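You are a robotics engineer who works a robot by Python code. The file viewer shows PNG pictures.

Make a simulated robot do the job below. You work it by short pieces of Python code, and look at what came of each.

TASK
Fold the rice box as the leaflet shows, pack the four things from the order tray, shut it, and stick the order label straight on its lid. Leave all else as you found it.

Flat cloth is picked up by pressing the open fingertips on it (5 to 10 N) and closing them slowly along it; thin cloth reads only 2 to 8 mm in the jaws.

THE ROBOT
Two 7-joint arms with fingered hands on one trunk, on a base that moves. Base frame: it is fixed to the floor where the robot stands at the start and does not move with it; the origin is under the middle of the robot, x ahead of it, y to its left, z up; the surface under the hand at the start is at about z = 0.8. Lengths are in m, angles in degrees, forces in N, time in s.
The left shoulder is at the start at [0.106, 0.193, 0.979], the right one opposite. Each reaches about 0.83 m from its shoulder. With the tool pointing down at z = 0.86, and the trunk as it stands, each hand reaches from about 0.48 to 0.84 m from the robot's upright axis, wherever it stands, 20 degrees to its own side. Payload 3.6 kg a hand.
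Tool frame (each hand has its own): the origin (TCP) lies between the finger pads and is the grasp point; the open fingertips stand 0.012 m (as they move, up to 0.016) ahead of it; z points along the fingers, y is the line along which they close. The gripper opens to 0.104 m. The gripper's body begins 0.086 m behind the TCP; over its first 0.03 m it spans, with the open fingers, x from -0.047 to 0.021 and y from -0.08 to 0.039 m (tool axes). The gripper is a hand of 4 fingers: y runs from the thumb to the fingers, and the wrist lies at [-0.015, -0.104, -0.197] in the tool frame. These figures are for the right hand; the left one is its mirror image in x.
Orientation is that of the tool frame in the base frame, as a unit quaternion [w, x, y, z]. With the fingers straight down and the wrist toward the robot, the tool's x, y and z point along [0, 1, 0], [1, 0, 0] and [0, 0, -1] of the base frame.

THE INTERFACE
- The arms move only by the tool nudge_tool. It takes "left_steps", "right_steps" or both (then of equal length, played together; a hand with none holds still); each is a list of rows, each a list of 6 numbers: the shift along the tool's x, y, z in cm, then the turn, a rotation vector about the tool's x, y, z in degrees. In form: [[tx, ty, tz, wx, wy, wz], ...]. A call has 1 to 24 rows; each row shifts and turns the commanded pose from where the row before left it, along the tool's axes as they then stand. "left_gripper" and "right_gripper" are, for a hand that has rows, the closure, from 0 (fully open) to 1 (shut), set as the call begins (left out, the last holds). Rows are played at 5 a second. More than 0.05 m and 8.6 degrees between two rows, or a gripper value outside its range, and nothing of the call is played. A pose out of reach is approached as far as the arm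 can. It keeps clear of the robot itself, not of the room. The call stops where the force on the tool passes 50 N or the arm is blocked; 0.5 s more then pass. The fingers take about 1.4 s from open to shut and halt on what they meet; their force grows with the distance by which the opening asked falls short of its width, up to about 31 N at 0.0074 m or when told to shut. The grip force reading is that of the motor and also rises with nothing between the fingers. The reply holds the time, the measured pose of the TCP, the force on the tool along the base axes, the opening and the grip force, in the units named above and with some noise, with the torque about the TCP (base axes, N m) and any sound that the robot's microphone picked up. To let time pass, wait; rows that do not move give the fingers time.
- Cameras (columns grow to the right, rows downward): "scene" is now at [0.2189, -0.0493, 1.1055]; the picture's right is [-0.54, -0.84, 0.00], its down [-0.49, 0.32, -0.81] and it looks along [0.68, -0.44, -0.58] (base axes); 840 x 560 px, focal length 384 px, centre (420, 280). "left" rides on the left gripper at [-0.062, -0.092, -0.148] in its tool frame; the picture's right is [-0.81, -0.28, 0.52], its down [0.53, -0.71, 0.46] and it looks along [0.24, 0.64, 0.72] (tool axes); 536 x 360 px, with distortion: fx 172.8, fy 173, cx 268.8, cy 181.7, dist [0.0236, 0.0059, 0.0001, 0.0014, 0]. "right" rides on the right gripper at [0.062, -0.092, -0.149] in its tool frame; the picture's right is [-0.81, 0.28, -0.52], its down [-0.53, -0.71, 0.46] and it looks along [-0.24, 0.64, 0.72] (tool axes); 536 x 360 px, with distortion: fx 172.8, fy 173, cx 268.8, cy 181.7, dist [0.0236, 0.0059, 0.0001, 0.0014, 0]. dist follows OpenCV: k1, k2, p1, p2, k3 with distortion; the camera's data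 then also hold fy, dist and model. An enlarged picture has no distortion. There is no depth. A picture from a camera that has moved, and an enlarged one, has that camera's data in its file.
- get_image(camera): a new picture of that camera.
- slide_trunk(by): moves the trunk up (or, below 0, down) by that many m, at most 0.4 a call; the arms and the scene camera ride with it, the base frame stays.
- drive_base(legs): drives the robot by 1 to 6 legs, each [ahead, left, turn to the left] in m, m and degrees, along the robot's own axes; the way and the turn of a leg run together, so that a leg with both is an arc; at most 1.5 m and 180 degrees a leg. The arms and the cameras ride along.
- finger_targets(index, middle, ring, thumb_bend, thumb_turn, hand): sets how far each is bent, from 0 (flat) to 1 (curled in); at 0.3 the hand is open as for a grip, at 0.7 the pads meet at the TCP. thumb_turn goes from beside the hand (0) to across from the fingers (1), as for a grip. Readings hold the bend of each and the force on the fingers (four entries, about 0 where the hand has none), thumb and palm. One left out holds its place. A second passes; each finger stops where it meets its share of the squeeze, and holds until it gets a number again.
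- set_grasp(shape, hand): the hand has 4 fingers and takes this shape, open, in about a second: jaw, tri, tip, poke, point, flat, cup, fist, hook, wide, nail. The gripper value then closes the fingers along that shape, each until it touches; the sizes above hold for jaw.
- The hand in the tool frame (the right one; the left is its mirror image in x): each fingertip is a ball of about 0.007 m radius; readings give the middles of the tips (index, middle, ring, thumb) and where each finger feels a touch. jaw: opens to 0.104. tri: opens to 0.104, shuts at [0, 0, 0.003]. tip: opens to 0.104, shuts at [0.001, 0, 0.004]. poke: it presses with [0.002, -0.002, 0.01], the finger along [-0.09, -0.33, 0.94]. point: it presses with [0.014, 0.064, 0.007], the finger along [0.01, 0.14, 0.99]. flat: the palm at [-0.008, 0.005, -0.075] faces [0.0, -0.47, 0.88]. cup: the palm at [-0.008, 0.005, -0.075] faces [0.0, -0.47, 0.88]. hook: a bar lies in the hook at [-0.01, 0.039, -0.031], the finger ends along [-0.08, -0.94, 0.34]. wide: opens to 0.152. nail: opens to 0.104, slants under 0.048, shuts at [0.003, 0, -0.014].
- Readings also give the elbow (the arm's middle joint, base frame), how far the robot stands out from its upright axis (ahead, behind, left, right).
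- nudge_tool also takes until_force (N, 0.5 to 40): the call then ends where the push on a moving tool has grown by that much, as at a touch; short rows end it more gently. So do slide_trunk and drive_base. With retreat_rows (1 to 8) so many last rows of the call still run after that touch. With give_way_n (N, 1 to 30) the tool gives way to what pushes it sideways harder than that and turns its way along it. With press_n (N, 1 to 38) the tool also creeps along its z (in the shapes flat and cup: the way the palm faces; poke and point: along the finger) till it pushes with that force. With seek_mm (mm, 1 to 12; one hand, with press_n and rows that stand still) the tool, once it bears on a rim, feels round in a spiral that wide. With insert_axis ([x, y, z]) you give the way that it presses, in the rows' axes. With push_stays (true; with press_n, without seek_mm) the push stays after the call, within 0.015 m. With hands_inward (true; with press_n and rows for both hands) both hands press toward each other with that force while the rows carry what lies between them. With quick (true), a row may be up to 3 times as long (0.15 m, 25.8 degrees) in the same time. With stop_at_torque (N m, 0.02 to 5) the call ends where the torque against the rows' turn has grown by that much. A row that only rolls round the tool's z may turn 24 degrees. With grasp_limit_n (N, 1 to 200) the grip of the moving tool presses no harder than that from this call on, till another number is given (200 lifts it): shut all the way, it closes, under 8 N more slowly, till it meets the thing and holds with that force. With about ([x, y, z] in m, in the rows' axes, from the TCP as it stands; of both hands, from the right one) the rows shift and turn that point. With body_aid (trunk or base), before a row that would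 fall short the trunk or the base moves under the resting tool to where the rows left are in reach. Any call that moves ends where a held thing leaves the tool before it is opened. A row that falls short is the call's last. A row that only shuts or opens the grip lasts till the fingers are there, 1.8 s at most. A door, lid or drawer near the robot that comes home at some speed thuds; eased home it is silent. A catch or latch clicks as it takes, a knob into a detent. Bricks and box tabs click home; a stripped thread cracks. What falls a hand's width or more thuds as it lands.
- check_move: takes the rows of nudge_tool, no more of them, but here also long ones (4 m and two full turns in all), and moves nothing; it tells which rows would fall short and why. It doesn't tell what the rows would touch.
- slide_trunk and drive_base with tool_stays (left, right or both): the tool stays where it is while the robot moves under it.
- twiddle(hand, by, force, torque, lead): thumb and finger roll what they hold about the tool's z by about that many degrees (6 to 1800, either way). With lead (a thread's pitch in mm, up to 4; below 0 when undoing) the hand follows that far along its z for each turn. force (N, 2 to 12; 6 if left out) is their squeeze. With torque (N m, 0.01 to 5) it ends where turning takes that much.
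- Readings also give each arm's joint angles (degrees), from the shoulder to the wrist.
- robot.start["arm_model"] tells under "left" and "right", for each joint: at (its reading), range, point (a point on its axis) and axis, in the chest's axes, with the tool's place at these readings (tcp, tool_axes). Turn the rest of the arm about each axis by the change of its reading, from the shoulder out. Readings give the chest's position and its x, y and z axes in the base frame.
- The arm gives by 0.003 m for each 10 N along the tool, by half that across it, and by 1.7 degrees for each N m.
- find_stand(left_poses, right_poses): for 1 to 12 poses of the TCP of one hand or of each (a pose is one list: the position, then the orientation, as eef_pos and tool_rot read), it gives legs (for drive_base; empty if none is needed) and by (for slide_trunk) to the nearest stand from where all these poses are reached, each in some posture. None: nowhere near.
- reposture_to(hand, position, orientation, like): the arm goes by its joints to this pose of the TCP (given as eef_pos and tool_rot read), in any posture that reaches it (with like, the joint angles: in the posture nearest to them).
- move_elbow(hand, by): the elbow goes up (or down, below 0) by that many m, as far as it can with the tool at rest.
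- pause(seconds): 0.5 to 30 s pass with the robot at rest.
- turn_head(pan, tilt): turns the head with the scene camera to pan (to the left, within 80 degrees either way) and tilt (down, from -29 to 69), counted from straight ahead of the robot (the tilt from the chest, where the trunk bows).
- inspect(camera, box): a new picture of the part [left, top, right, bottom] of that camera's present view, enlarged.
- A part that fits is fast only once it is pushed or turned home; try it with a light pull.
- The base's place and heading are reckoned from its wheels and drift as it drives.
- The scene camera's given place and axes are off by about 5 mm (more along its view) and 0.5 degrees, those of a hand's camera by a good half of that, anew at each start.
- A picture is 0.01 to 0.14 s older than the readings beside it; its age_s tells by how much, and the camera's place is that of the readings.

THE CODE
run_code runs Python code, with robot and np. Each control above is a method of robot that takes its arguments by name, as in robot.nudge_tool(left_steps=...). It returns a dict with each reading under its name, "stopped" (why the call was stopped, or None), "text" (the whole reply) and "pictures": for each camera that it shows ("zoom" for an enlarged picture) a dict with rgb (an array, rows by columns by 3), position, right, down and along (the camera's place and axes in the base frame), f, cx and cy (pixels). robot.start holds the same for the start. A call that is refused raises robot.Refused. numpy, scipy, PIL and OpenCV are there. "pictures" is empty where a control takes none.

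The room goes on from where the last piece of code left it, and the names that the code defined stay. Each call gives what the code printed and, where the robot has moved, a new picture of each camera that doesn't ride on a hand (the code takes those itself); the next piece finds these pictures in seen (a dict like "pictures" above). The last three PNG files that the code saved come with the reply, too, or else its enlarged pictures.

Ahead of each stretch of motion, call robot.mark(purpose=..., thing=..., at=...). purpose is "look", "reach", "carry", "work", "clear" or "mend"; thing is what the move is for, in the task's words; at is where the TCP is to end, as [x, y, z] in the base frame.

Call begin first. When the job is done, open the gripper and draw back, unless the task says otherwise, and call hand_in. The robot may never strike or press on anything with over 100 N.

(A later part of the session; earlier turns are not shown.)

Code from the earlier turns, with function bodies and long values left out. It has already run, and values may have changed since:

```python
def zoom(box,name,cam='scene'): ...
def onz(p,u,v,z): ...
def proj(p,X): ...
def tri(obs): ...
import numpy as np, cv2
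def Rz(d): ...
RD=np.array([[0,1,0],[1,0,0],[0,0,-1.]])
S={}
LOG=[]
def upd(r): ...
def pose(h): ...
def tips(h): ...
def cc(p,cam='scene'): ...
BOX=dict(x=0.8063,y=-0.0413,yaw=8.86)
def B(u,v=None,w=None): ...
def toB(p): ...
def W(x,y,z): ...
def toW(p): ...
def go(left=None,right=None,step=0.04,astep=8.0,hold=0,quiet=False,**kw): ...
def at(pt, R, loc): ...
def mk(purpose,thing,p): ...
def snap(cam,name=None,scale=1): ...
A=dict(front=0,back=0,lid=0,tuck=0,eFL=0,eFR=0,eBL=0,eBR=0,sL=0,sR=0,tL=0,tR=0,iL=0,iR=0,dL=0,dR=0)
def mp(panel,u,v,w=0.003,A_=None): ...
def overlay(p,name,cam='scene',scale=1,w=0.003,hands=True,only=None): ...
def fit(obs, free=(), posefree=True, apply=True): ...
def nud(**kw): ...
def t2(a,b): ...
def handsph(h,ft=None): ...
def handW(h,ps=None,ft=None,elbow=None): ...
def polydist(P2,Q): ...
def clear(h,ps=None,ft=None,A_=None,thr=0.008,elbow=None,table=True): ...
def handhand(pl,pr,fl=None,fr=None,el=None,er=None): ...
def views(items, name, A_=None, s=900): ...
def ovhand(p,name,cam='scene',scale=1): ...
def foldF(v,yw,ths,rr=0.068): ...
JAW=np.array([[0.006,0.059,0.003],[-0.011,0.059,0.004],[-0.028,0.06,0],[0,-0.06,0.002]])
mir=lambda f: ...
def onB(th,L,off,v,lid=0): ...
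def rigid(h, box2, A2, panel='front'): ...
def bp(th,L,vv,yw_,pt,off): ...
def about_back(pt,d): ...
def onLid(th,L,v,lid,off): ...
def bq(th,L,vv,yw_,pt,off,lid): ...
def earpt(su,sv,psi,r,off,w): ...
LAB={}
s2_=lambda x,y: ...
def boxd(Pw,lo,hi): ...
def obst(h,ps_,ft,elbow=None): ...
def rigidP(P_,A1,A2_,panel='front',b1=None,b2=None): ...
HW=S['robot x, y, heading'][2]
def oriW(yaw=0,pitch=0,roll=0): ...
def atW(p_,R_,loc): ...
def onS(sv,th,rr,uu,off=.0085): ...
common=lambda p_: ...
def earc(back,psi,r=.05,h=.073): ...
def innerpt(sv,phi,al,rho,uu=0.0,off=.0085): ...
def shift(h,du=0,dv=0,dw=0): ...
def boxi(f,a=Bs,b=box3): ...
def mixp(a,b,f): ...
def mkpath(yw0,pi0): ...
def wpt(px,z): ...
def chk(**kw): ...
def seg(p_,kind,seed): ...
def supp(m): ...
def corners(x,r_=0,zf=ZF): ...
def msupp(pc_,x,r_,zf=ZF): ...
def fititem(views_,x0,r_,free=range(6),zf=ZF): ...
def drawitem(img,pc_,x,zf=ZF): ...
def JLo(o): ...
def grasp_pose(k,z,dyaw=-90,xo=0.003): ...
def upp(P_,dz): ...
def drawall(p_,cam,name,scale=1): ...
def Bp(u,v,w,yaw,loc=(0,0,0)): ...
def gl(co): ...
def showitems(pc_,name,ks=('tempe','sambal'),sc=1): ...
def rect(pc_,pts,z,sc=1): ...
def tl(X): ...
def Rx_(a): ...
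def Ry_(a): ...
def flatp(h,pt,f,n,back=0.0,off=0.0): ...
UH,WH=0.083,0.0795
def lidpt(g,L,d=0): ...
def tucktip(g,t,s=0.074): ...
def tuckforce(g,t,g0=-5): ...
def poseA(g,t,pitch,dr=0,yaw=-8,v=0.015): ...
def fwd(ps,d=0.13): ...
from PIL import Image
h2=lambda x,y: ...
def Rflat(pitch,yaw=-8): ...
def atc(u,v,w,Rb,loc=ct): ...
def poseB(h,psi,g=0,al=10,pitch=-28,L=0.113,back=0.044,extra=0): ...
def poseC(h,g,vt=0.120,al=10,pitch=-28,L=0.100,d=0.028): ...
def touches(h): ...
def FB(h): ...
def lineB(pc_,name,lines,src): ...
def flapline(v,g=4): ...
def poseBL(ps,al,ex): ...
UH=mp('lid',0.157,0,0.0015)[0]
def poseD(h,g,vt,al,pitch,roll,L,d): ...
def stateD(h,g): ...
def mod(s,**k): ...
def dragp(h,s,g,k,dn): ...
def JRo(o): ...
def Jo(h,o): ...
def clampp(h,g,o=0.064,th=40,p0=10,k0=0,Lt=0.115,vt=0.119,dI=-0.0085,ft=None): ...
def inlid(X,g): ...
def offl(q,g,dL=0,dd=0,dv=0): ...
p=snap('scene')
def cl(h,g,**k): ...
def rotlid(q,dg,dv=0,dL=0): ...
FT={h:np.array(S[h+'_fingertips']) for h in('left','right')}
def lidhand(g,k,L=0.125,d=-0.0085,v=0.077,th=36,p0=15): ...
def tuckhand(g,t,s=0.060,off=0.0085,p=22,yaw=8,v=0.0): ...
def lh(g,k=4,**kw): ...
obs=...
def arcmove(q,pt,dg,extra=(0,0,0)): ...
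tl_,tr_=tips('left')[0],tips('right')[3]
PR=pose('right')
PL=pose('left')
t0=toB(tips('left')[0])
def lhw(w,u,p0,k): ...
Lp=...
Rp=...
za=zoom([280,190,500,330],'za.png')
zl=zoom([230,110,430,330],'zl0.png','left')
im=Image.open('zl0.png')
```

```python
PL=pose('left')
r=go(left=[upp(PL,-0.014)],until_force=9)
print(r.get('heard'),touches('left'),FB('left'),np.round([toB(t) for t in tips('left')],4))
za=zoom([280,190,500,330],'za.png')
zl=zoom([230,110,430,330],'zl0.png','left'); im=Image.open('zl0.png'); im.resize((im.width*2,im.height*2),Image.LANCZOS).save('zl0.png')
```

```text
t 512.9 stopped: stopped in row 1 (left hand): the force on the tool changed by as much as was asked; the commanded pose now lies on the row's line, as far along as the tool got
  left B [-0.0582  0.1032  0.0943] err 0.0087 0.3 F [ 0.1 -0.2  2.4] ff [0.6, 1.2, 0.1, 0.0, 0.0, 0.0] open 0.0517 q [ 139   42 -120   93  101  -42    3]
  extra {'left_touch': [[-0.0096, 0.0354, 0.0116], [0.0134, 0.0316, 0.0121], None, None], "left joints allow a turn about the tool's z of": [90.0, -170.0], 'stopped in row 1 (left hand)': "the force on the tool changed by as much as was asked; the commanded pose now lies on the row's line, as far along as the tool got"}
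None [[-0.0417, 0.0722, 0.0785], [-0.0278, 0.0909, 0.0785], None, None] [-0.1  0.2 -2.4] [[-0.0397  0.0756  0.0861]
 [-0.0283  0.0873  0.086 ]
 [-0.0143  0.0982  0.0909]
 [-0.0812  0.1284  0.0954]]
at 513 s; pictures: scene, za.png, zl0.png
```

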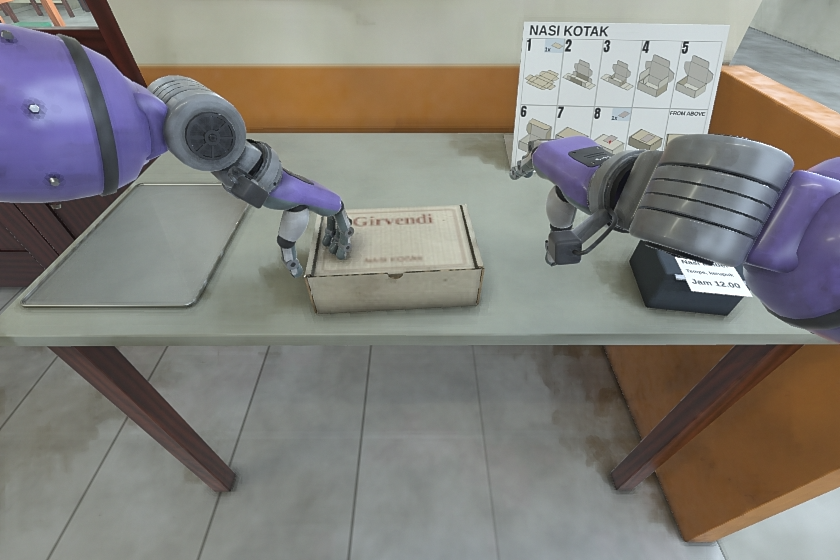

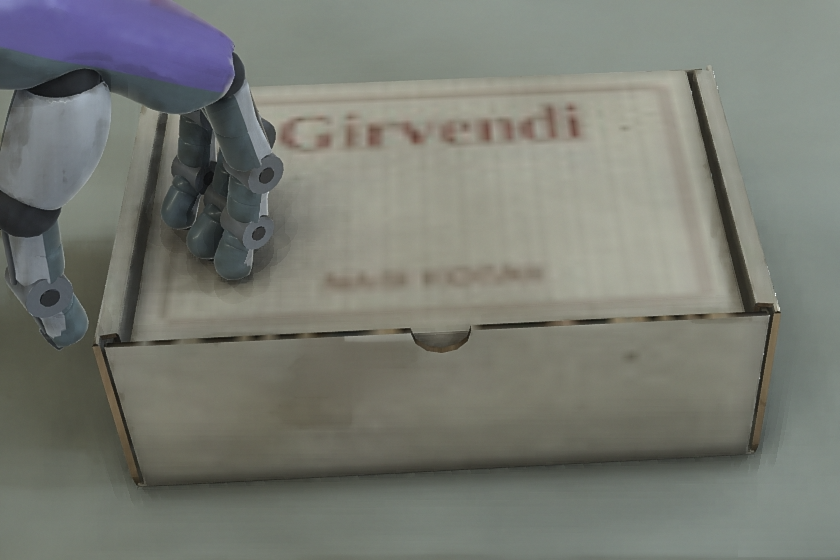

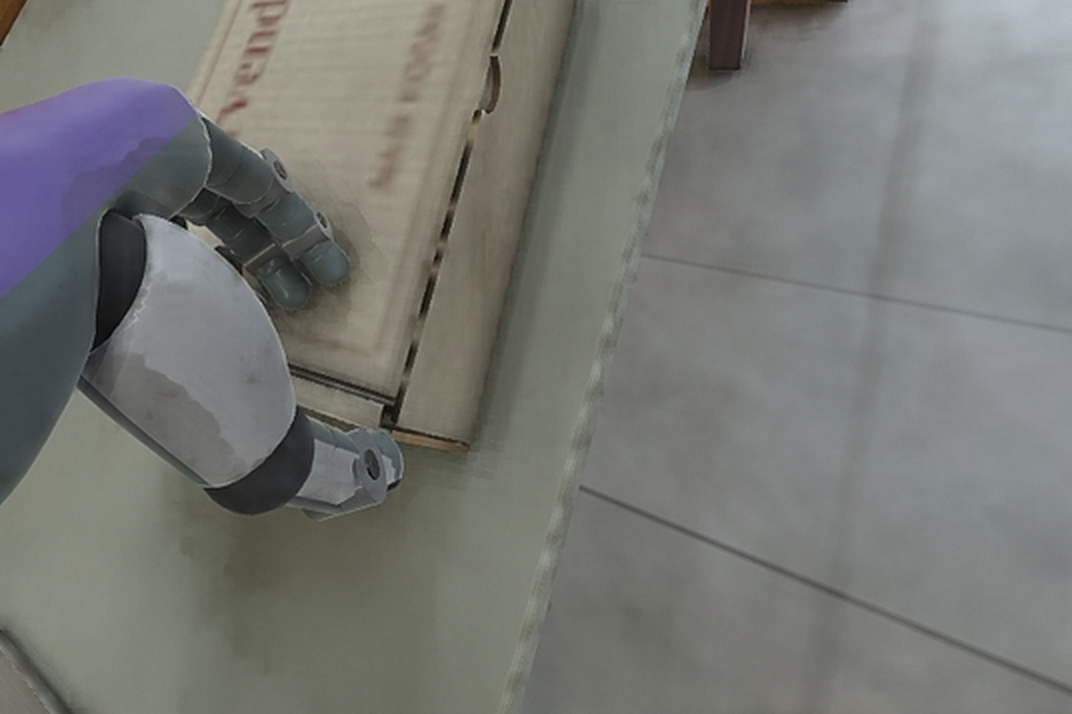

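```python
A.update(lid=91.5,tuck=90,dL=90,dR=90)
obs=[(za,'scene',('sL',-0.0805,0.123,0.0015),(139,484)),(za,'scene',('sR',-0.0805,-0.123,0.0015),(757,452)),
(za,'scene',('sL',-0.0805,0.2015,0.0015),(97,346)),(za,'scene',('sR',-0.0805,-0.2015,0.0015),(778,311)),(za,'scene',('sR',0.0805,-0.2015,0.0015),(710,69))]
fit(obs,free=(),posefree=True)
print(LAB)
pc_=cc(p,'scene')
Q=np.array([onz(pc_,*s2_(x,y),0.875) for x,y in [(1332,477),(1442,480),(1507,593),(1385,585)]]); print(np.round(Q,4),np.round([toW(q) for q in Q],3))
print([round(float(np.linalg.norm(Q[i]-Q[(i+1)%4])),4) for i in range(4)])
zp=zoom([620,215,770,320],'zp.png')
pr=snap('right','r.png',2)
```

```text
fit [  0.6926   0.0336 -20.7899] {} res mm [1.  1.3 1.  0.5 1.4]
{'BL': array([ 0.5185, -0.3467,  0.8752]), 'BR': array([ 0.4798, -0.418 ,  0.871 ]), 'FL': array([ 0.4234, -0.2844,  0.8758]), 'FR': array([ 0.3825, -0.35  ,  0.8745])}
[[ 0.519  -0.3478  0.875 ]
 [ 0.481  -0.4216  0.875 ]
 [ 0.3829 -0.3512  0.875 ]
 [ 0.4216 -0.2844  0.875 ]] [[ 0.656 -0.376  0.875]
 [ 0.653 -0.459  0.875]
 [ 0.534 -0.437  0.875]
 [ 0.541 -0.36   0.875]]
[0.083, 0.1207, 0.0772, 0.1162]
at 513 s; pictures: zp.png, r.png
```

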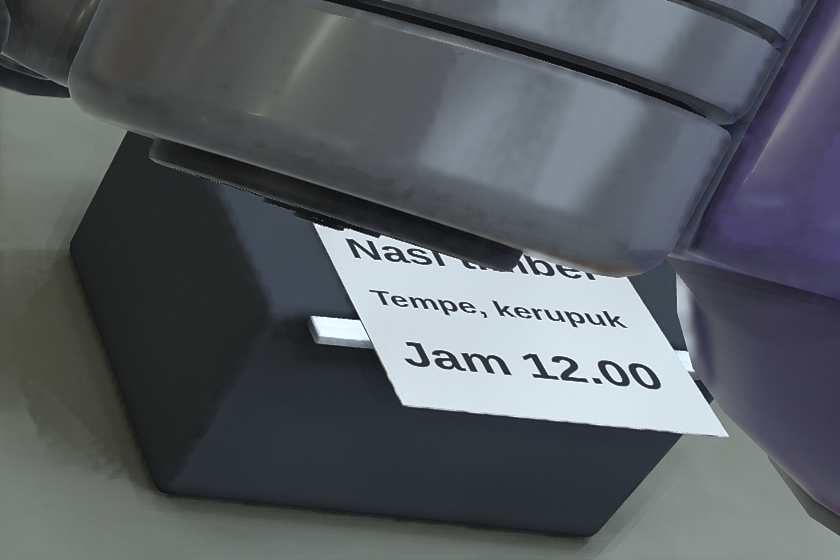

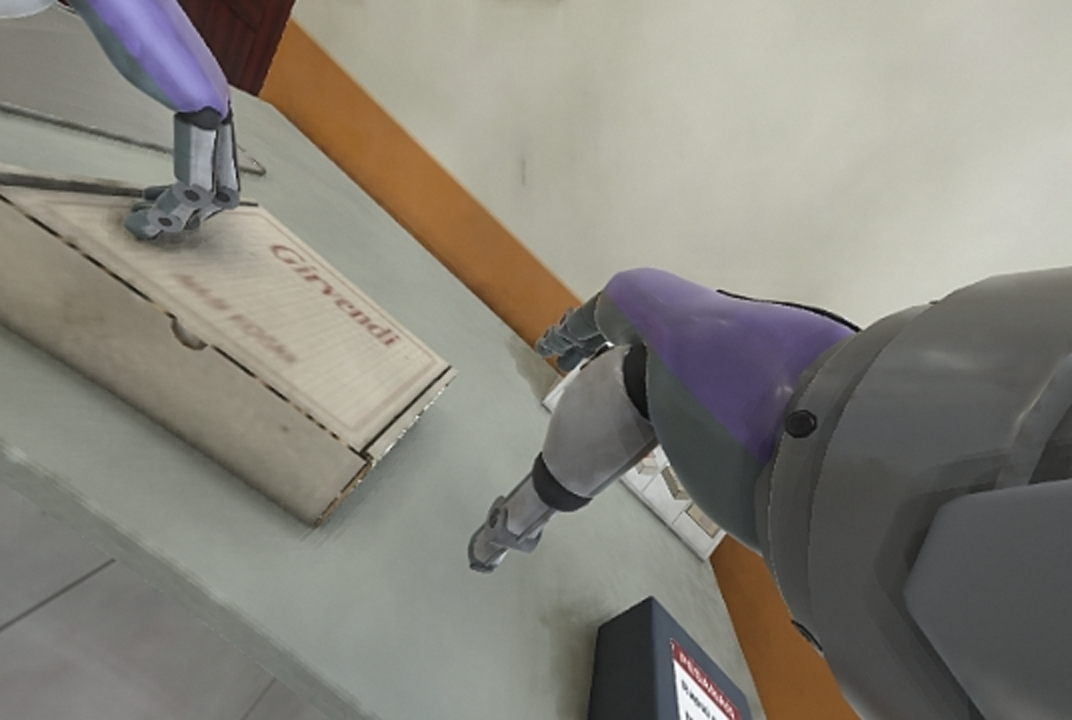

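```python
Fc=np.array([0.402,-0.3175,0.875]); hd=-34.1
def labp(dist,dz=0,pitch=90,xo=-0.002,F=None,h_=None):
    F=Fc if F is None else F; h_=hd if h_ is None else h_
    Rb=Rz(h_)@Ry_(-pitch)@RD
    return (F+Rz(h_)@np.array([dist,0,dz])-Rb@np.array([xo,0,0.003]),Rb)
PR=pose('right'); pre=labp(-0.045); GL=labp(0.016)
via=mixp(PR,pre,0.55); via=(W(0.47,-0.29,0.925),via[1])
for a_,b_ in ((PR,via),(via,pre),(pre,GL)):
    for f_ in (.25,.5,.75,1):
        q=mixp(a_,b_,f_); print(np.round(toW(q[0]),3),obst('right',q,JRo(0.06 if b_ is not GL else 0.04)),clear('right',q,JRo(0.06)))
chk(right=[via,pre]); chk(right=[via,pre,GL])
PLc=at((-0.045,-0.02,0.115),Ry_(-70)@RD,(0,0,0))
chk(right=[via,pre,GL,upp(labp(-0.02),0.06),PLc])
```

```text
[ 0.548 -0.175  0.965]  
[ 0.522 -0.214  0.952]  
[ 0.496 -0.252  0.938]  
[ 0.47  -0.29   0.925]  
[ 0.475 -0.315  0.913]  
[ 0.48  -0.339  0.9  ]  
[ 0.485 -0.364  0.888]  
[ 0.49  -0.389  0.875]  
[ 0.505 -0.391  0.875] indextip-label:25 
[ 0.52  -0.393  0.875] indextip-label:18 
[ 0.535 -0.396  0.875] thumbtip-printer:26 indextip-label:17 
[ 0.55  -0.398  0.875] thumbtip-printer:11 indextip-label:17 
right rows 9 worst [0. 0. 3.] q [ 60  69 -87  95 -87 -97 149] elbowW [ 0.147  -0.4743  0.9992] every row is in reach 
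right rows 11 worst [0. 0. 3.] q [ 66  63 -84  85 -85 -90 153] elbowW [ 0.174  -0.4593  0.9846] every row is in reach 
right rows 24 worst [0. 0. 3.] q [ 78  22 -82 100 -60 -73  98] elbowW [ 0.298  -0.2853  0.9165] every row is in reach
at 513 s; pictures: scene
```

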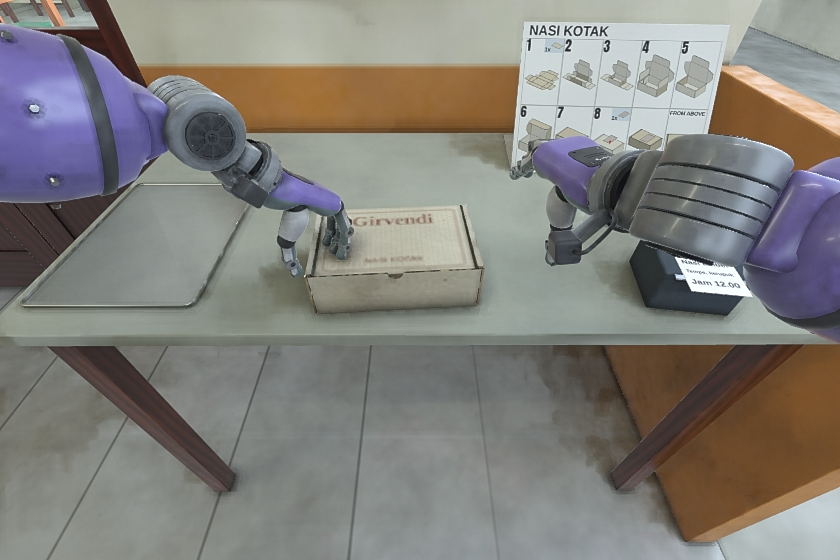

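```python
PL=pose('left')
mk('reach',"order label",GL)
r=go(left=[upp(PL,0.025),upp(PL,0.04)],right=[via,pre],right_gripper=0.6,hold=1)
print(S['right_fingertips'])
za=zoom([280,190,500,330],'za.png')
zp=zoom([620,215,770,320],'zp.png')
pr=snap('right','r.png',2)
```

```text
t 515.4 stopped: None
  left B [-0.0595  0.105   0.1338] err 0.0011 0.1 F [ 0.1  0.8 -0.5] ff [0.1, 0.0, 0.0, 0.0, 0.0, 0.1] open 0.0519 q [ 143   43 -117   93  104  -48    2]
  right B [-0.1926 -0.4185  0.0758] err 0.0011 0.5 F [ 0.7 -0.5 -1.4] ff [0.0, 0.0, 0.0, 0.1, 0.0, 0.0] open 0.0418 q [ 60  69 -87  95 -87 -97 149]
  extra {"left joints allow a turn about the tool's z of": [90.0, -170.0], "right joints allow a turn about the tool's z of": [40.0, -120.0]}
[[0.0057, 0.028, 0.0043], [-0.0101, 0.0281, 0.0054], [-0.0279, 0.0294, 0.0], [0.0, -0.0288, 0.0036]]
at 515 s; pictures: scene, za.png, zp.png, r.png
```

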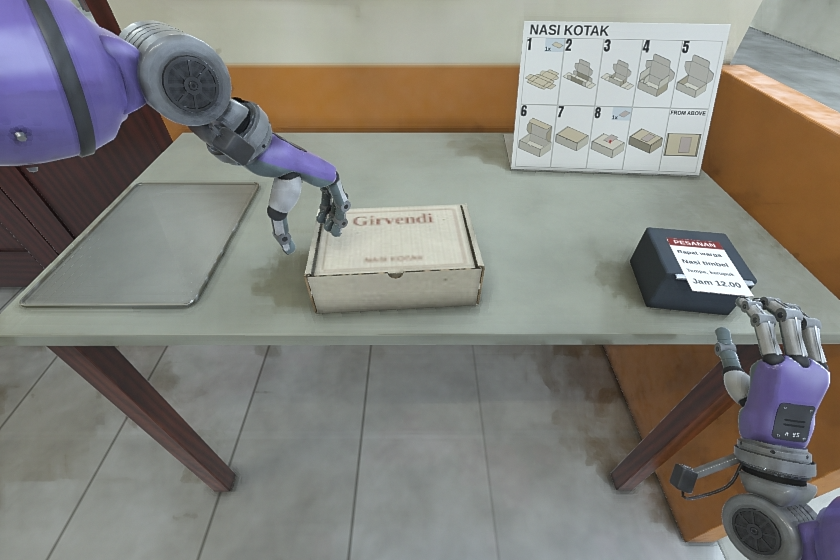

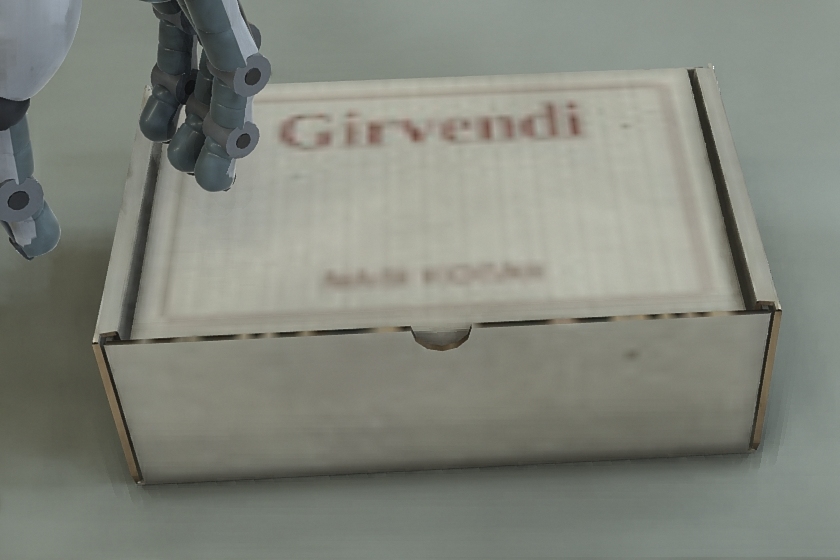

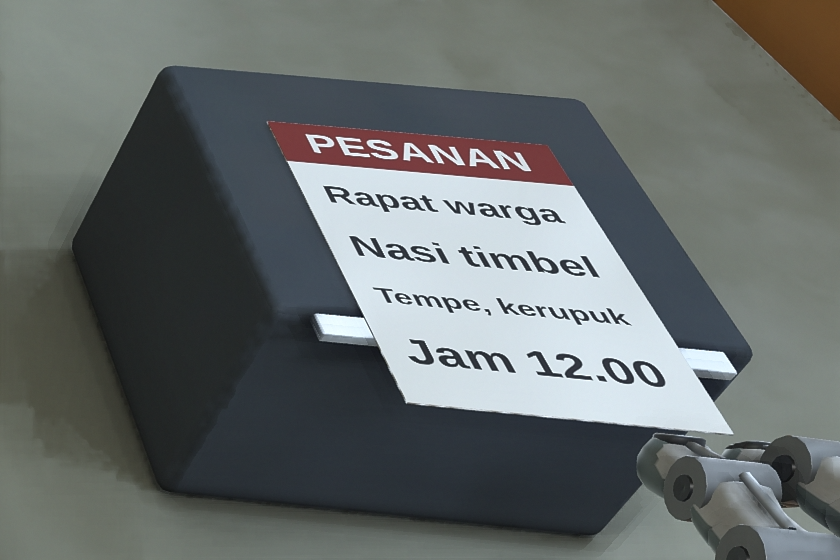

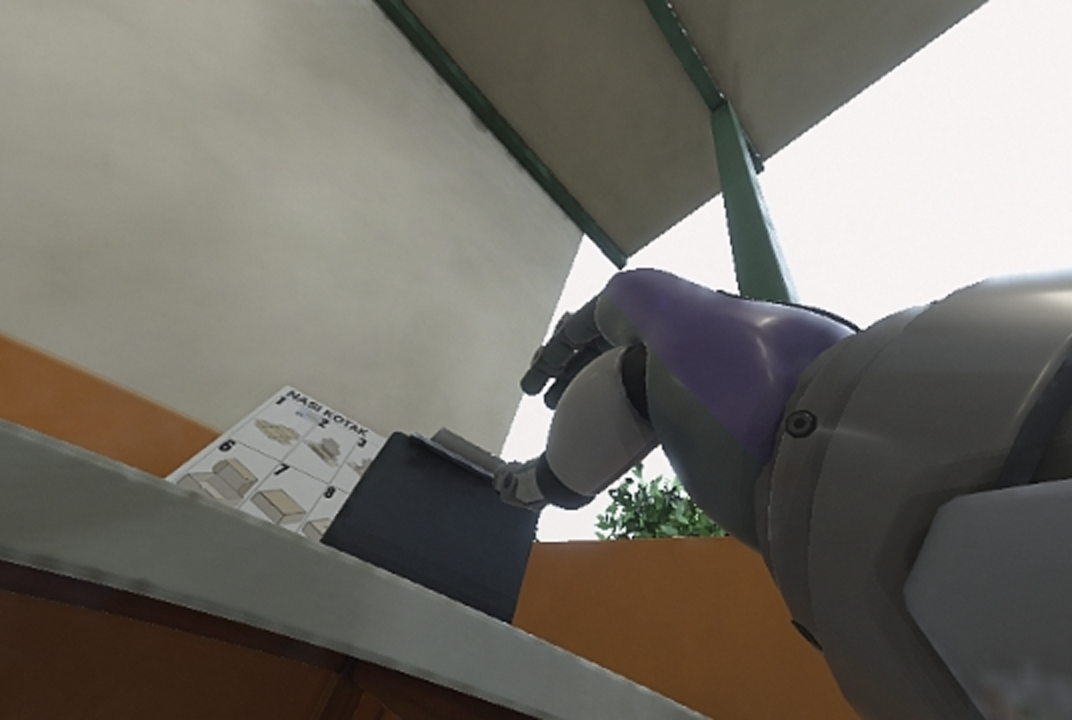

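```python
za_shut=za
zr_=zoom([190,195,280,255],'zr0.png','right')
im=Image.open('zr0.png'); a_=np.asarray(im).astype(float); a_=255*(np.clip(a_/160,0,1))**0.7
Image.fromarray(a_.astype(np.uint8)).resize((im.width*2,im.height*2),Image.LANCZOS).save('zr.png')
zpc=cc(zp,'scene'); zrc=cc(zr_,'right')
for z_ in (0.865,0.875,0.885):
    Q=np.array([onz(zpc,x,y,z_) for x,y in [(268,121),(547,145),(733,434),(406,403)]]); print(z_,np.round(Q[:,:2],4).tolist(),[round(float(np.linalg.norm(Q[i]-Q[(i+1)%4])),4) for i in range(4)])
    print('   ',[np.round(np.array(proj(zrc,q))*2).tolist() for q in Q[2:]])
```

```text
0.865 [[0.5261, -0.3629], [0.4838, -0.4278], [0.3859, -0.3644], [0.4281, -0.2987]] [0.0775, 0.1167, 0.0781, 0.1172]
    [[985.0, 699.0], [382.0, 374.0]]
0.875 [[0.5189, -0.3483], [0.4778, -0.4115], [0.3824, -0.3498], [0.4235, -0.2858]] [0.0755, 0.1136, 0.076, 0.1141]
    [[987.0, 555.0], [390.0, 220.0]]
0.885 [[0.5118, -0.3337], [0.4717, -0.3953], [0.3789, -0.3352], [0.4189, -0.2729]] [0.0734, 0.1106, 0.074, 0.111]
    [[989.0, 407.0], [398.0, 61.0]]
at 515 s; pictures: zr0.png, zr.png
```

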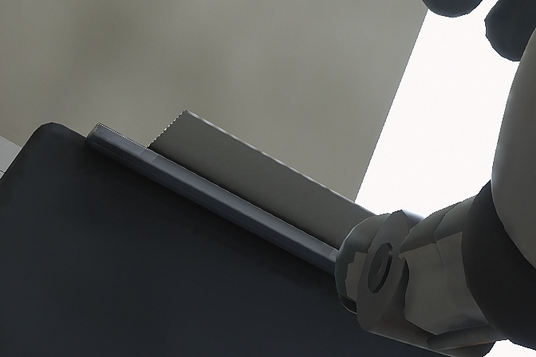

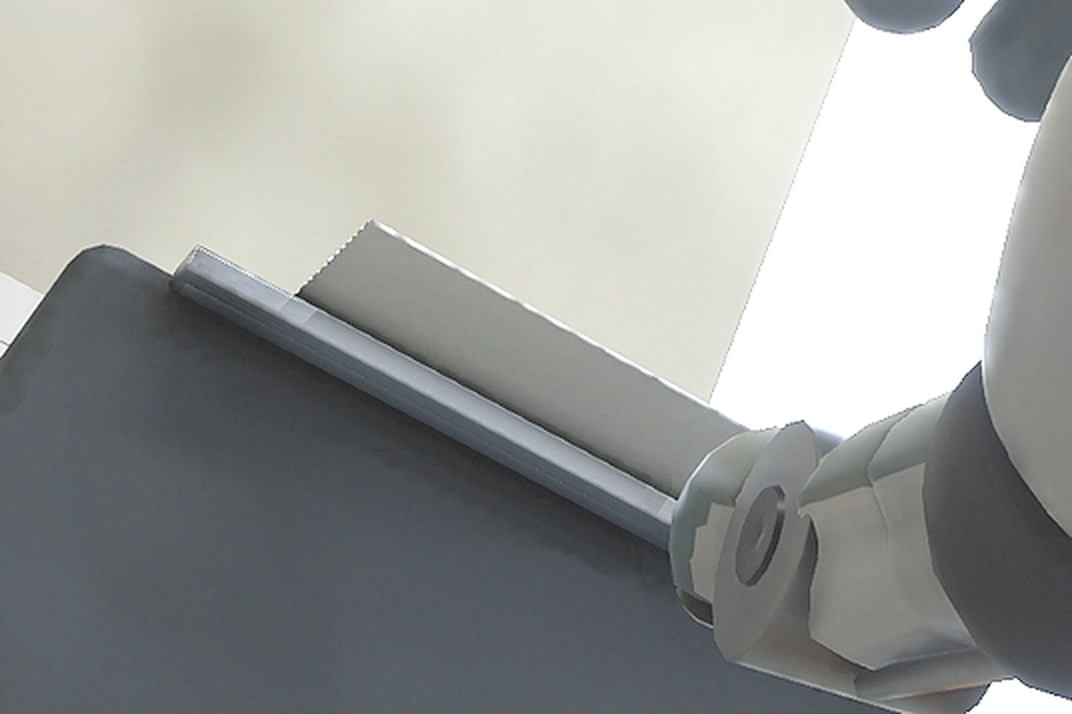

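```python
print(tri([(zpc,406,403),(zrc,373/2,221/2)]))
print('bar',tri([(zpc,318,335),(zrc,198/2,246/2)]))
FLc=tri([(zpc,406,403),(zrc,373/2,221/2)])[0]
Q=np.array([onz(zpc,x,y,FLc[2]) for x,y in [(268,121),(547,145),(733,434),(406,403)]])
ax=(Q[0]+Q[1]-Q[2]-Q[3])/2; hd=np.degrees(np.arctan2(ax[1],ax[0])); ex=Q[3]-Q[2]+Q[0]-Q[1]; print(hd,np.degrees(np.arctan2(ex[1],ex[0]))-90)
Fc=(Q[2]+Q[3])/2+(FLc-Q[3])*0.8; print(Fc)
def inlab(X): return np.round(Rz(-hd)@(np.asarray(X)-Fc),4)
print('bar front top',inlab(onz(zpc,319,336,FLc[2]-0.001)),inlab(onz(zpc,737,372,FLc[2]-0.001)),'bar back',inlab(onz(zpc,313,314,FLc[2]-0.001)))
print('label/bar meet (right cam)',inlab(onz(zrc,298/2,293/2,FLc[2]-0.0005)),'front edge',inlab(onz(zrc,373/2,221/2,FLc[2])),inlab(onz(zrc,708/2,402/2,FLc[2])))
print('printer foot',inlab(onz(zpc,165,492,0.8)),inlab(onz(zpc,592,535,0.8)))
print([inlab(t) for t in tips('right')])
```

```text
(array([ 0.4241, -0.2855,  0.8746]), [0.0008, 0.0008])
bar (array([ 0.451 , -0.2882,  0.8733]), [0.0003, 0.0003])
-33.06391286738467 -32.88630106522308
[ 0.4035 -0.3177  0.8746]
bar front top [ 0.0232  0.0503 -0.001 ] [ 0.0248 -0.0509 -0.001 ] bar back [ 0.0317  0.0492 -0.001 ]
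label/bar meet (right cam) [ 0.0244  0.0391 -0.0005] front edge [0.0007 0.0389 0.    ] [-0.0005 -0.0013  0.    ]
printer foot [ 0.0332  0.0567 -0.0746] [ 0.0338 -0.0585 -0.0746]
[array([-0.0443,  0.0079,  0.0292]), array([-0.0434, -0.0079,  0.0293]), array([-0.049 , -0.0257,  0.0306]), array([-0.0448,  0.0022, -0.0276])]
at 515 s; pictures: none, as the robot has not moved
```

```python
r=robot.set_grasp(shape='tri',hand='right'); LOG.append(r); upd(r); print(S['right_fingertips'])
Fc=np.array([0.4035,-0.3177,0.8744]); hd=-33.0
def labp(dist,dz=0,pitch=90,xo=0.0):
    Rb=Rz(hd)@Ry_(-pitch)@RD
    return (Fc+Rz(hd)@np.array([dist,0,dz])-Rb@np.array([xo,0,0.0035]),Rb)
GL=labp(0.0105)
r=go(right=[labp(-0.03),labp(-0.015),labp(-0.003),labp(0.005),GL],right_gripper=0.76,hold=1)
print(S['right_fingertips'],[inlab(t) for t in tips('right')])
zr_=zoom([215,165,305,235],'zr0.png','right')
im=Image.open('zr0.png'); a_=np.asarray(im).astype(float); a_=255*(np.clip(a_/160,0,1))**0.7
Image.fromarray(a_.astype(np.uint8)).resize((im.width*2,im.height*2),Image.LANCZOS).save('zr.png')
zp=zoom([650,235,780,330],'zp.png')
```

```text
[[0.0087, 0.0577, 0.0028], [-0.009, 0.0589, 0.0044], [-0.025, -0.0078, -0.0524], [0.0, -0.0585, 0.002]]
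t 518.0 stopped: None
  right B [-0.1376 -0.4334  0.0744] err 0.0014 0.5 F [-0.5 -0.4  0.6] ff [0.0, 0.0, 0.0, 0.0, 0.0, 0.0] open 0.0246 q [ 64  64 -84  85 -86 -90 154]
  extra {"right joints allow a turn about the tool's z of": [40.0, -120.0]}
[[0.0078, 0.0197, 0.0037], [-0.0094, 0.0176, 0.0031], [-0.0248, -0.0067, -0.0562], [-0.0001, -0.018, 0.0023]] [array([0.012 , 0.0072, 0.0197]), array([ 0.0113, -0.01  ,  0.0176]), array([-0.0482, -0.0249, -0.0066]), array([ 0.0105, -0.0007, -0.018 ])]
at 518 s; pictures: scene, zr0.png, zr.png, zp.png
```

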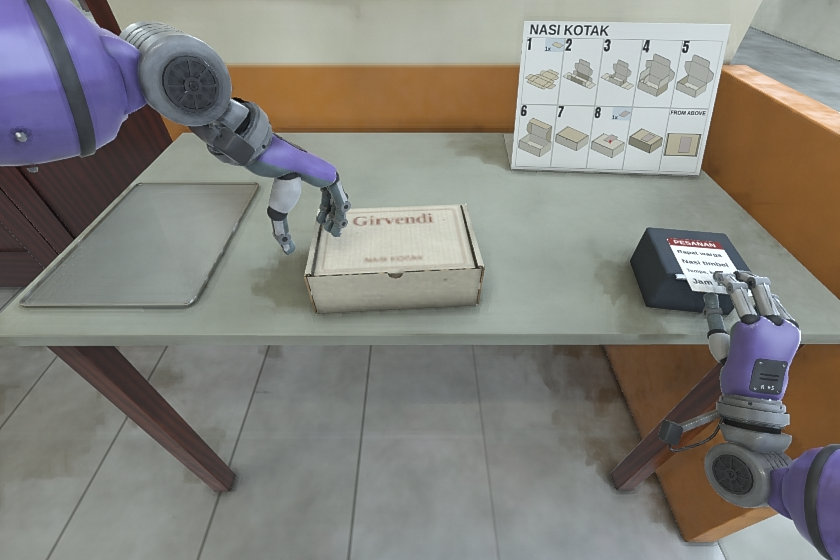

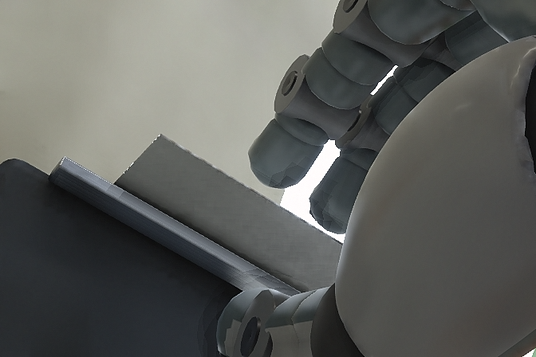

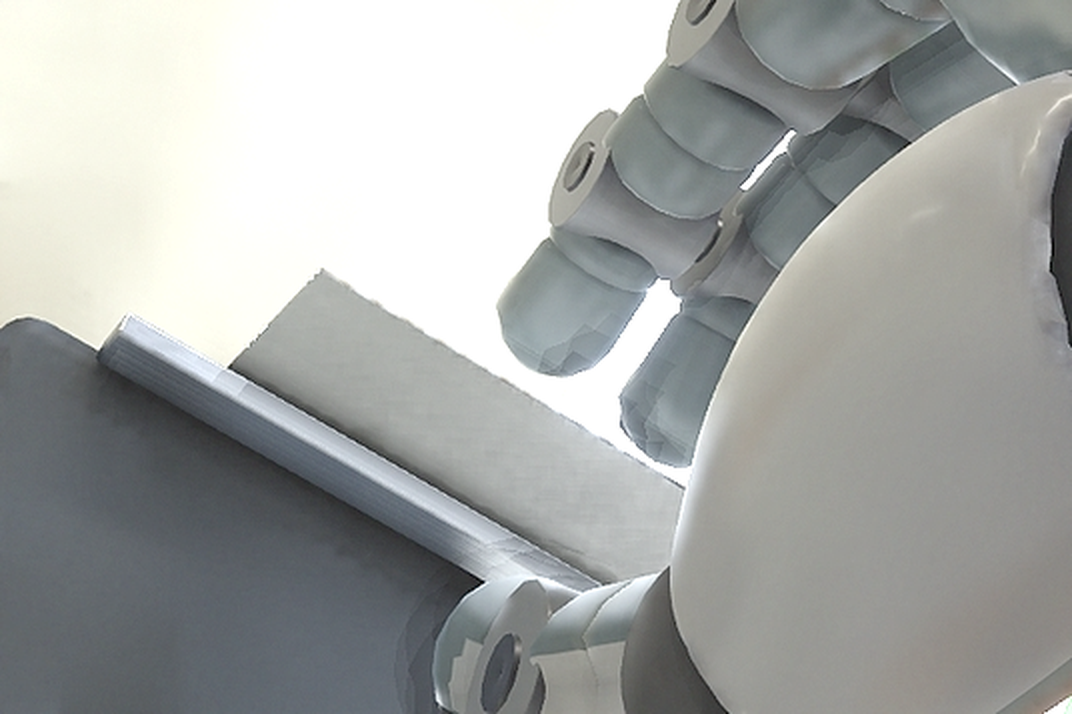

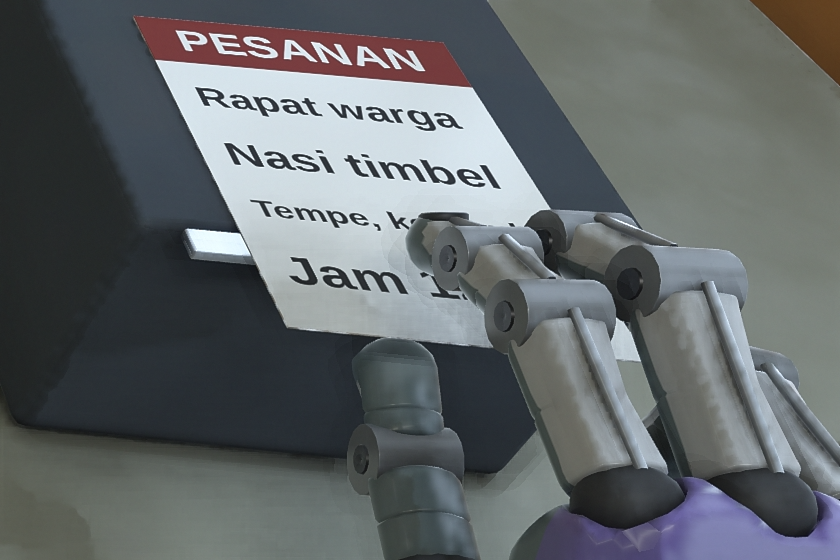

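```python
zpc=cc(zp,'scene'); zrc=cc(zr_,'right')
c_=tri([(zpc,286,328),(zrc,322/2,270/2)]); P,Rm=pose('right'); print(c_,np.round(Rm.T@(c_[0]-P),4), np.round(Rm.T@(onz(zrc,322/2,270/2,0.8745)-P),4),np.round(Rm.T@(onz(zrc,230/2,368/2,0.874)-P),4))
r=nud(right_steps=[[0]*6]*3,right_gripper=1.0,grasp_limit_n=14)
print(S['right_fingertips'],S.get('right_touch'),S['right_finger_force'],r.get('heard'))
zr_=zoom([215,165,305,235],'zr0.png','right')
im=Image.open('zr0.png'); a_=np.asarray(im).astype(float); a_=255*(np.clip(a_/160,0,1))**0.7
Image.fromarray(a_.astype(np.uint8)).resize((im.width*2,im.height*2),Image.LANCZOS).save('zr.png')
zp=zoom([650,235,780,330],'zp.png')
```

```text
(array([ 0.4243, -0.2857,  0.8743]), [0.0008, 0.0008]) [ 0.0387 -0.0001 -0.0086] [ 0.0393  0.0001 -0.0076] [ 0.0395 -0.0003  0.0165]
t 519.9 stopped: None
  right B [-0.1383 -0.4333  0.0769]  F [ 0.2 -0.   4.4] ff [11.7, 4.5, 0.0, 0.0, 11.9, 0.1] open 0.0 q [ 64  64 -84  85 -86 -90 154]
  extra {'left_mean force': [0.16, -0.07, -0.03], 'right_mean force': [0.16, 0.18, 1.95], 'right_touch': [[0.0091, -0.0008, 0.0038], [-0.0081, -0.002, 0.0034], None, [-0.0006, -0.0004, 0.0023]], "right joints allow a turn about the tool's z of": [40.0, -120.0]}
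[[0.0083, 0.0037, 0.004], [-0.0084, 0.0035, 0.0037], [-0.0245, -0.0069, -0.0604], [0.0002, -0.0052, 0.0015]] [[0.0091, -0.0008, 0.0038], [-0.0081, -0.002, 0.0034], None, [-0.0006, -0.0004, 0.0023]] 14.3 None
at 520 s; pictures: scene, zr0.png, zr.png, zp.png
```

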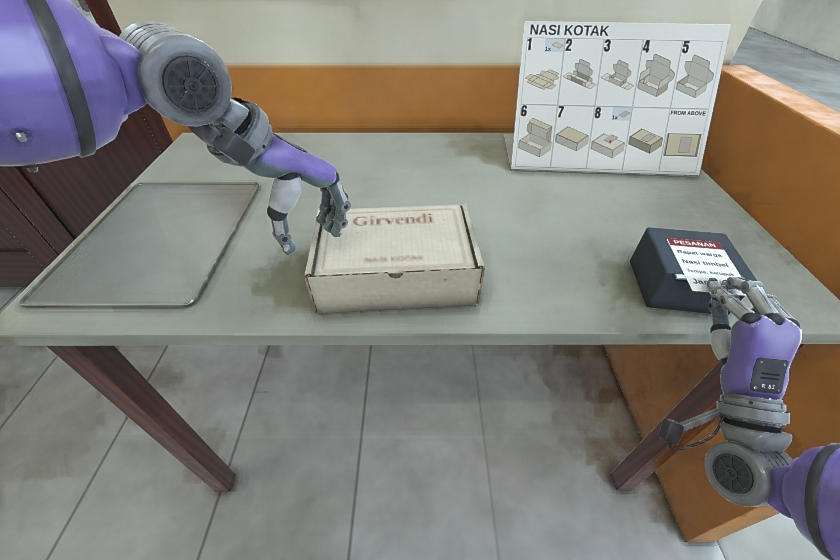

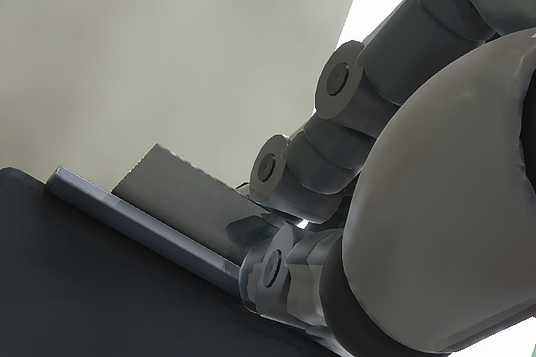

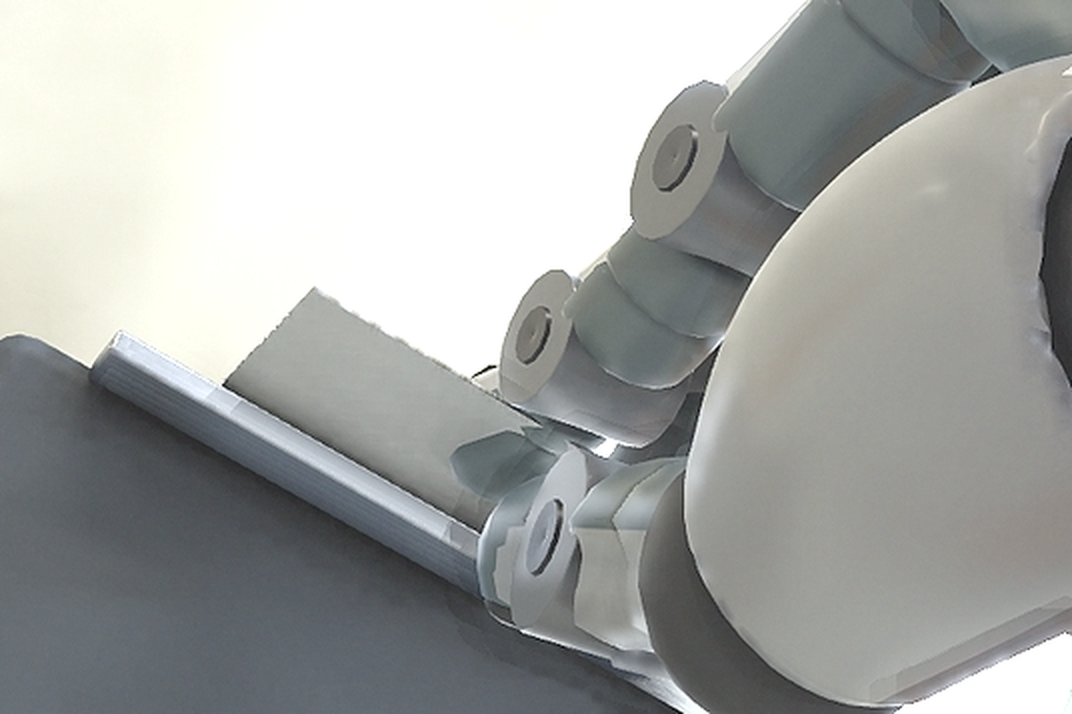

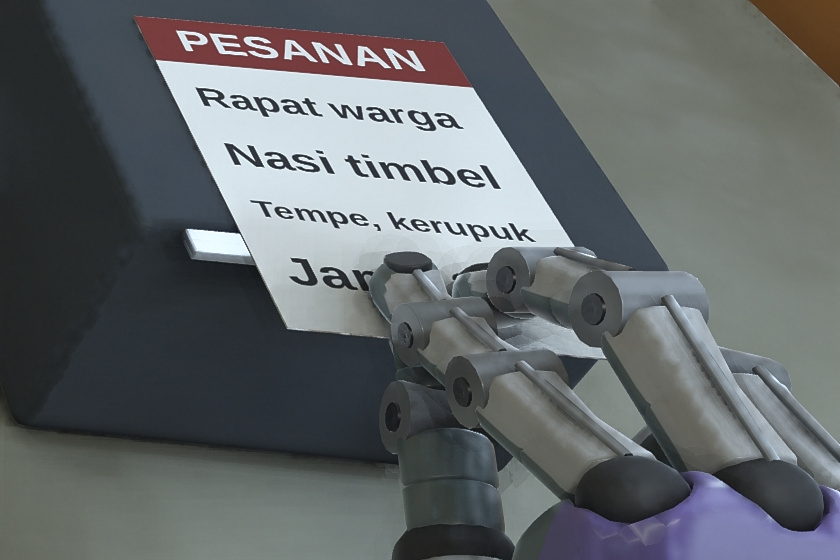

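```python
PR=pose('right')
def labmove(q,da,dz): return (q[0]+Rz(hd)@np.array([da,0,dz]),q[1])
mk('carry',"order label",PLc)
r=go(right=[labmove(PR,-0.001,0.004),labmove(PR,-0.006,0.012)],until_force=10)
print(S['right_fingertips'],S.get('right_touch'),S['right_finger_force'],r.get('heard'))
zr_=zoom([190,150,325,255],'zr0.png','right')
im=Image.open('zr0.png'); a_=np.asarray(im).astype(float); a_=255*(np.clip(a_/160,0,1))**0.7
Image.fromarray(a_.astype(np.uint8)).resize((im.width*2,im.height*2),Image.LANCZOS).save('zr.png')
zp=zoom([630,215,780,330],'zp.png')
```

```text
t 521.0 stopped: None
  right B [-0.1453 -0.4326  0.0862] err 0.0030 0.4 F [-0.1  0.1  0.7] ff [8.4, 5.5, 0.0, 0.0, 13.9, 0.0] open 0.0 q [ 64  66 -83  89 -86 -90 153]
  extra {'right_touch': [[0.0076, -0.0014, 0.0041], [-0.0089, 0.0004, 0.0025], None, [0.0006, -0.0013, 0.0029]], "right joints allow a turn about the tool's z of": [40.0, -120.0]}
[[0.0072, 0.0022, 0.0036], [-0.0078, 0.005, 0.0024], [-0.0258, -0.0032, -0.0656], [-0.0007, -0.0079, 0.0017]] [[0.0076, -0.0014, 0.0041], [-0.0089, 0.0004, 0.0025], None, [0.0006, -0.0013, 0.0029]] 14.0 None
at 521 s; pictures: scene, zr0.png, zr.png, zp.png
```

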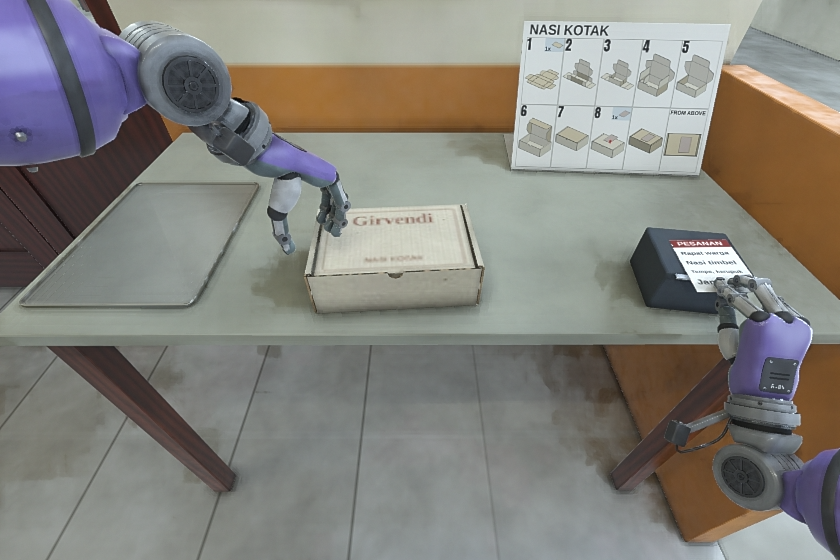

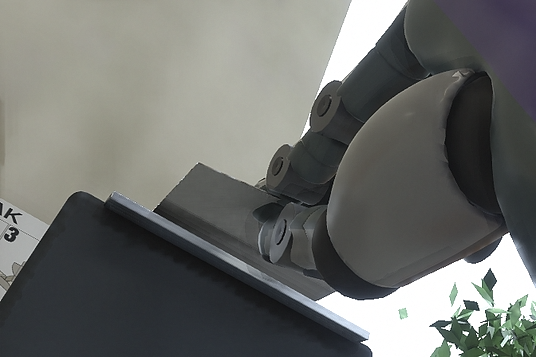

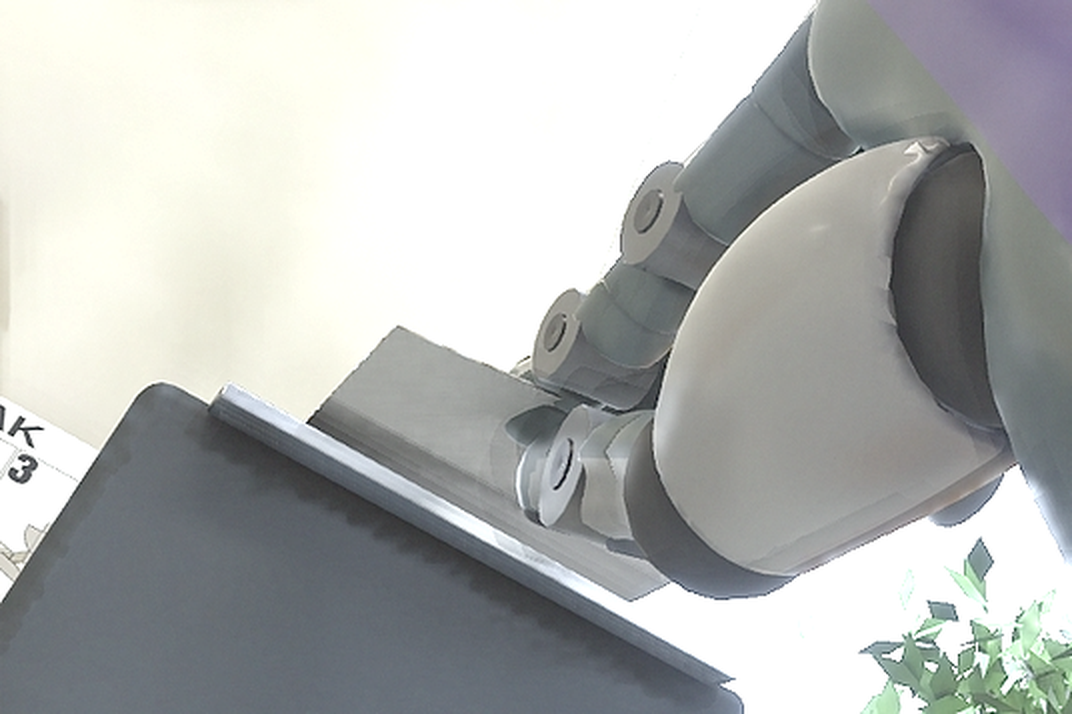

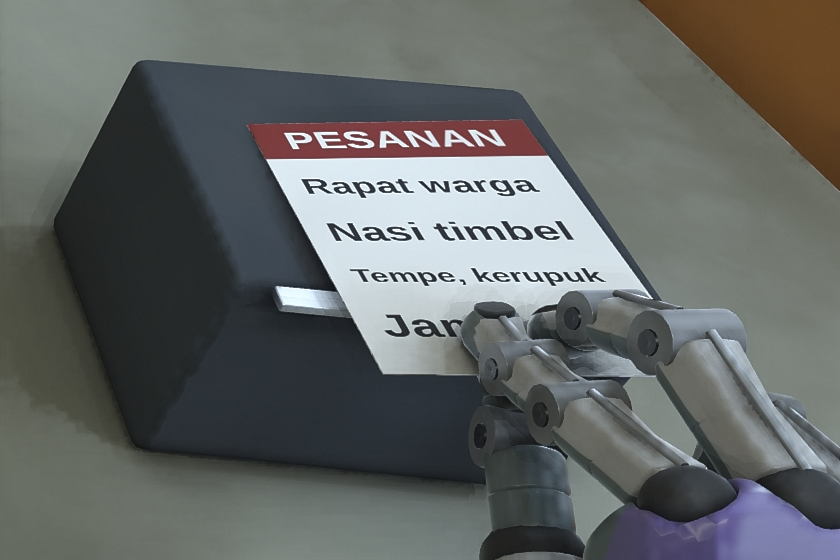

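```python
PR=pose('right')
r=go(right=[labmove(PR,-0.004,0.015),(labmove(PR,-0.012,0.05)[0]+Rz(HW)@np.array([0,0.015,0]),PR[1])],step=0.015)
print(S['right_fingertips'],S.get('right_touch'),S['right_finger_force'],r.get('heard'))
zr_=zoom([170,150,335,290],'zr0.png','right')
im=Image.open('zr0.png'); a_=np.asarray(im).astype(float); a_=255*(np.clip(a_/160,0,1))**0.7
Image.fromarray(a_.astype(np.uint8)).resize((im.width*2,im.height*2),Image.LANCZOS).save('zr.png')
zp=zoom([650,195,800,310],'zp.png')
```

```text
t 522.4 stopped: None
  right B [-0.1565 -0.4152  0.1363] err 0.0006 0.2 F [ 0.3  0.6 -0.4] ff [8.1, 5.7, 0.0, 0.1, 13.7, 0.0] open 0.0 q [ 67  73 -84 102 -84 -88 145]
  extra {'right_touch': [[0.0072, -0.0019, 0.004], [-0.0091, 0.0007, 0.0034], None, [0.0006, -0.0023, 0.0031]], "right joints allow a turn about the tool's z of": [230.0, -120.0]}
[[0.0072, 0.0022, 0.0036], [-0.0078, 0.005, 0.0024], [-0.0258, -0.0032, -0.0656], [-0.0007, -0.0079, 0.0017]] [[0.0072, -0.0019, 0.004], [-0.0091, 0.0007, 0.0034], None, [0.0006, -0.0023, 0.0031]] 14.1 None
at 522 s; pictures: scene, zr0.png, zr.png, zp.png
```

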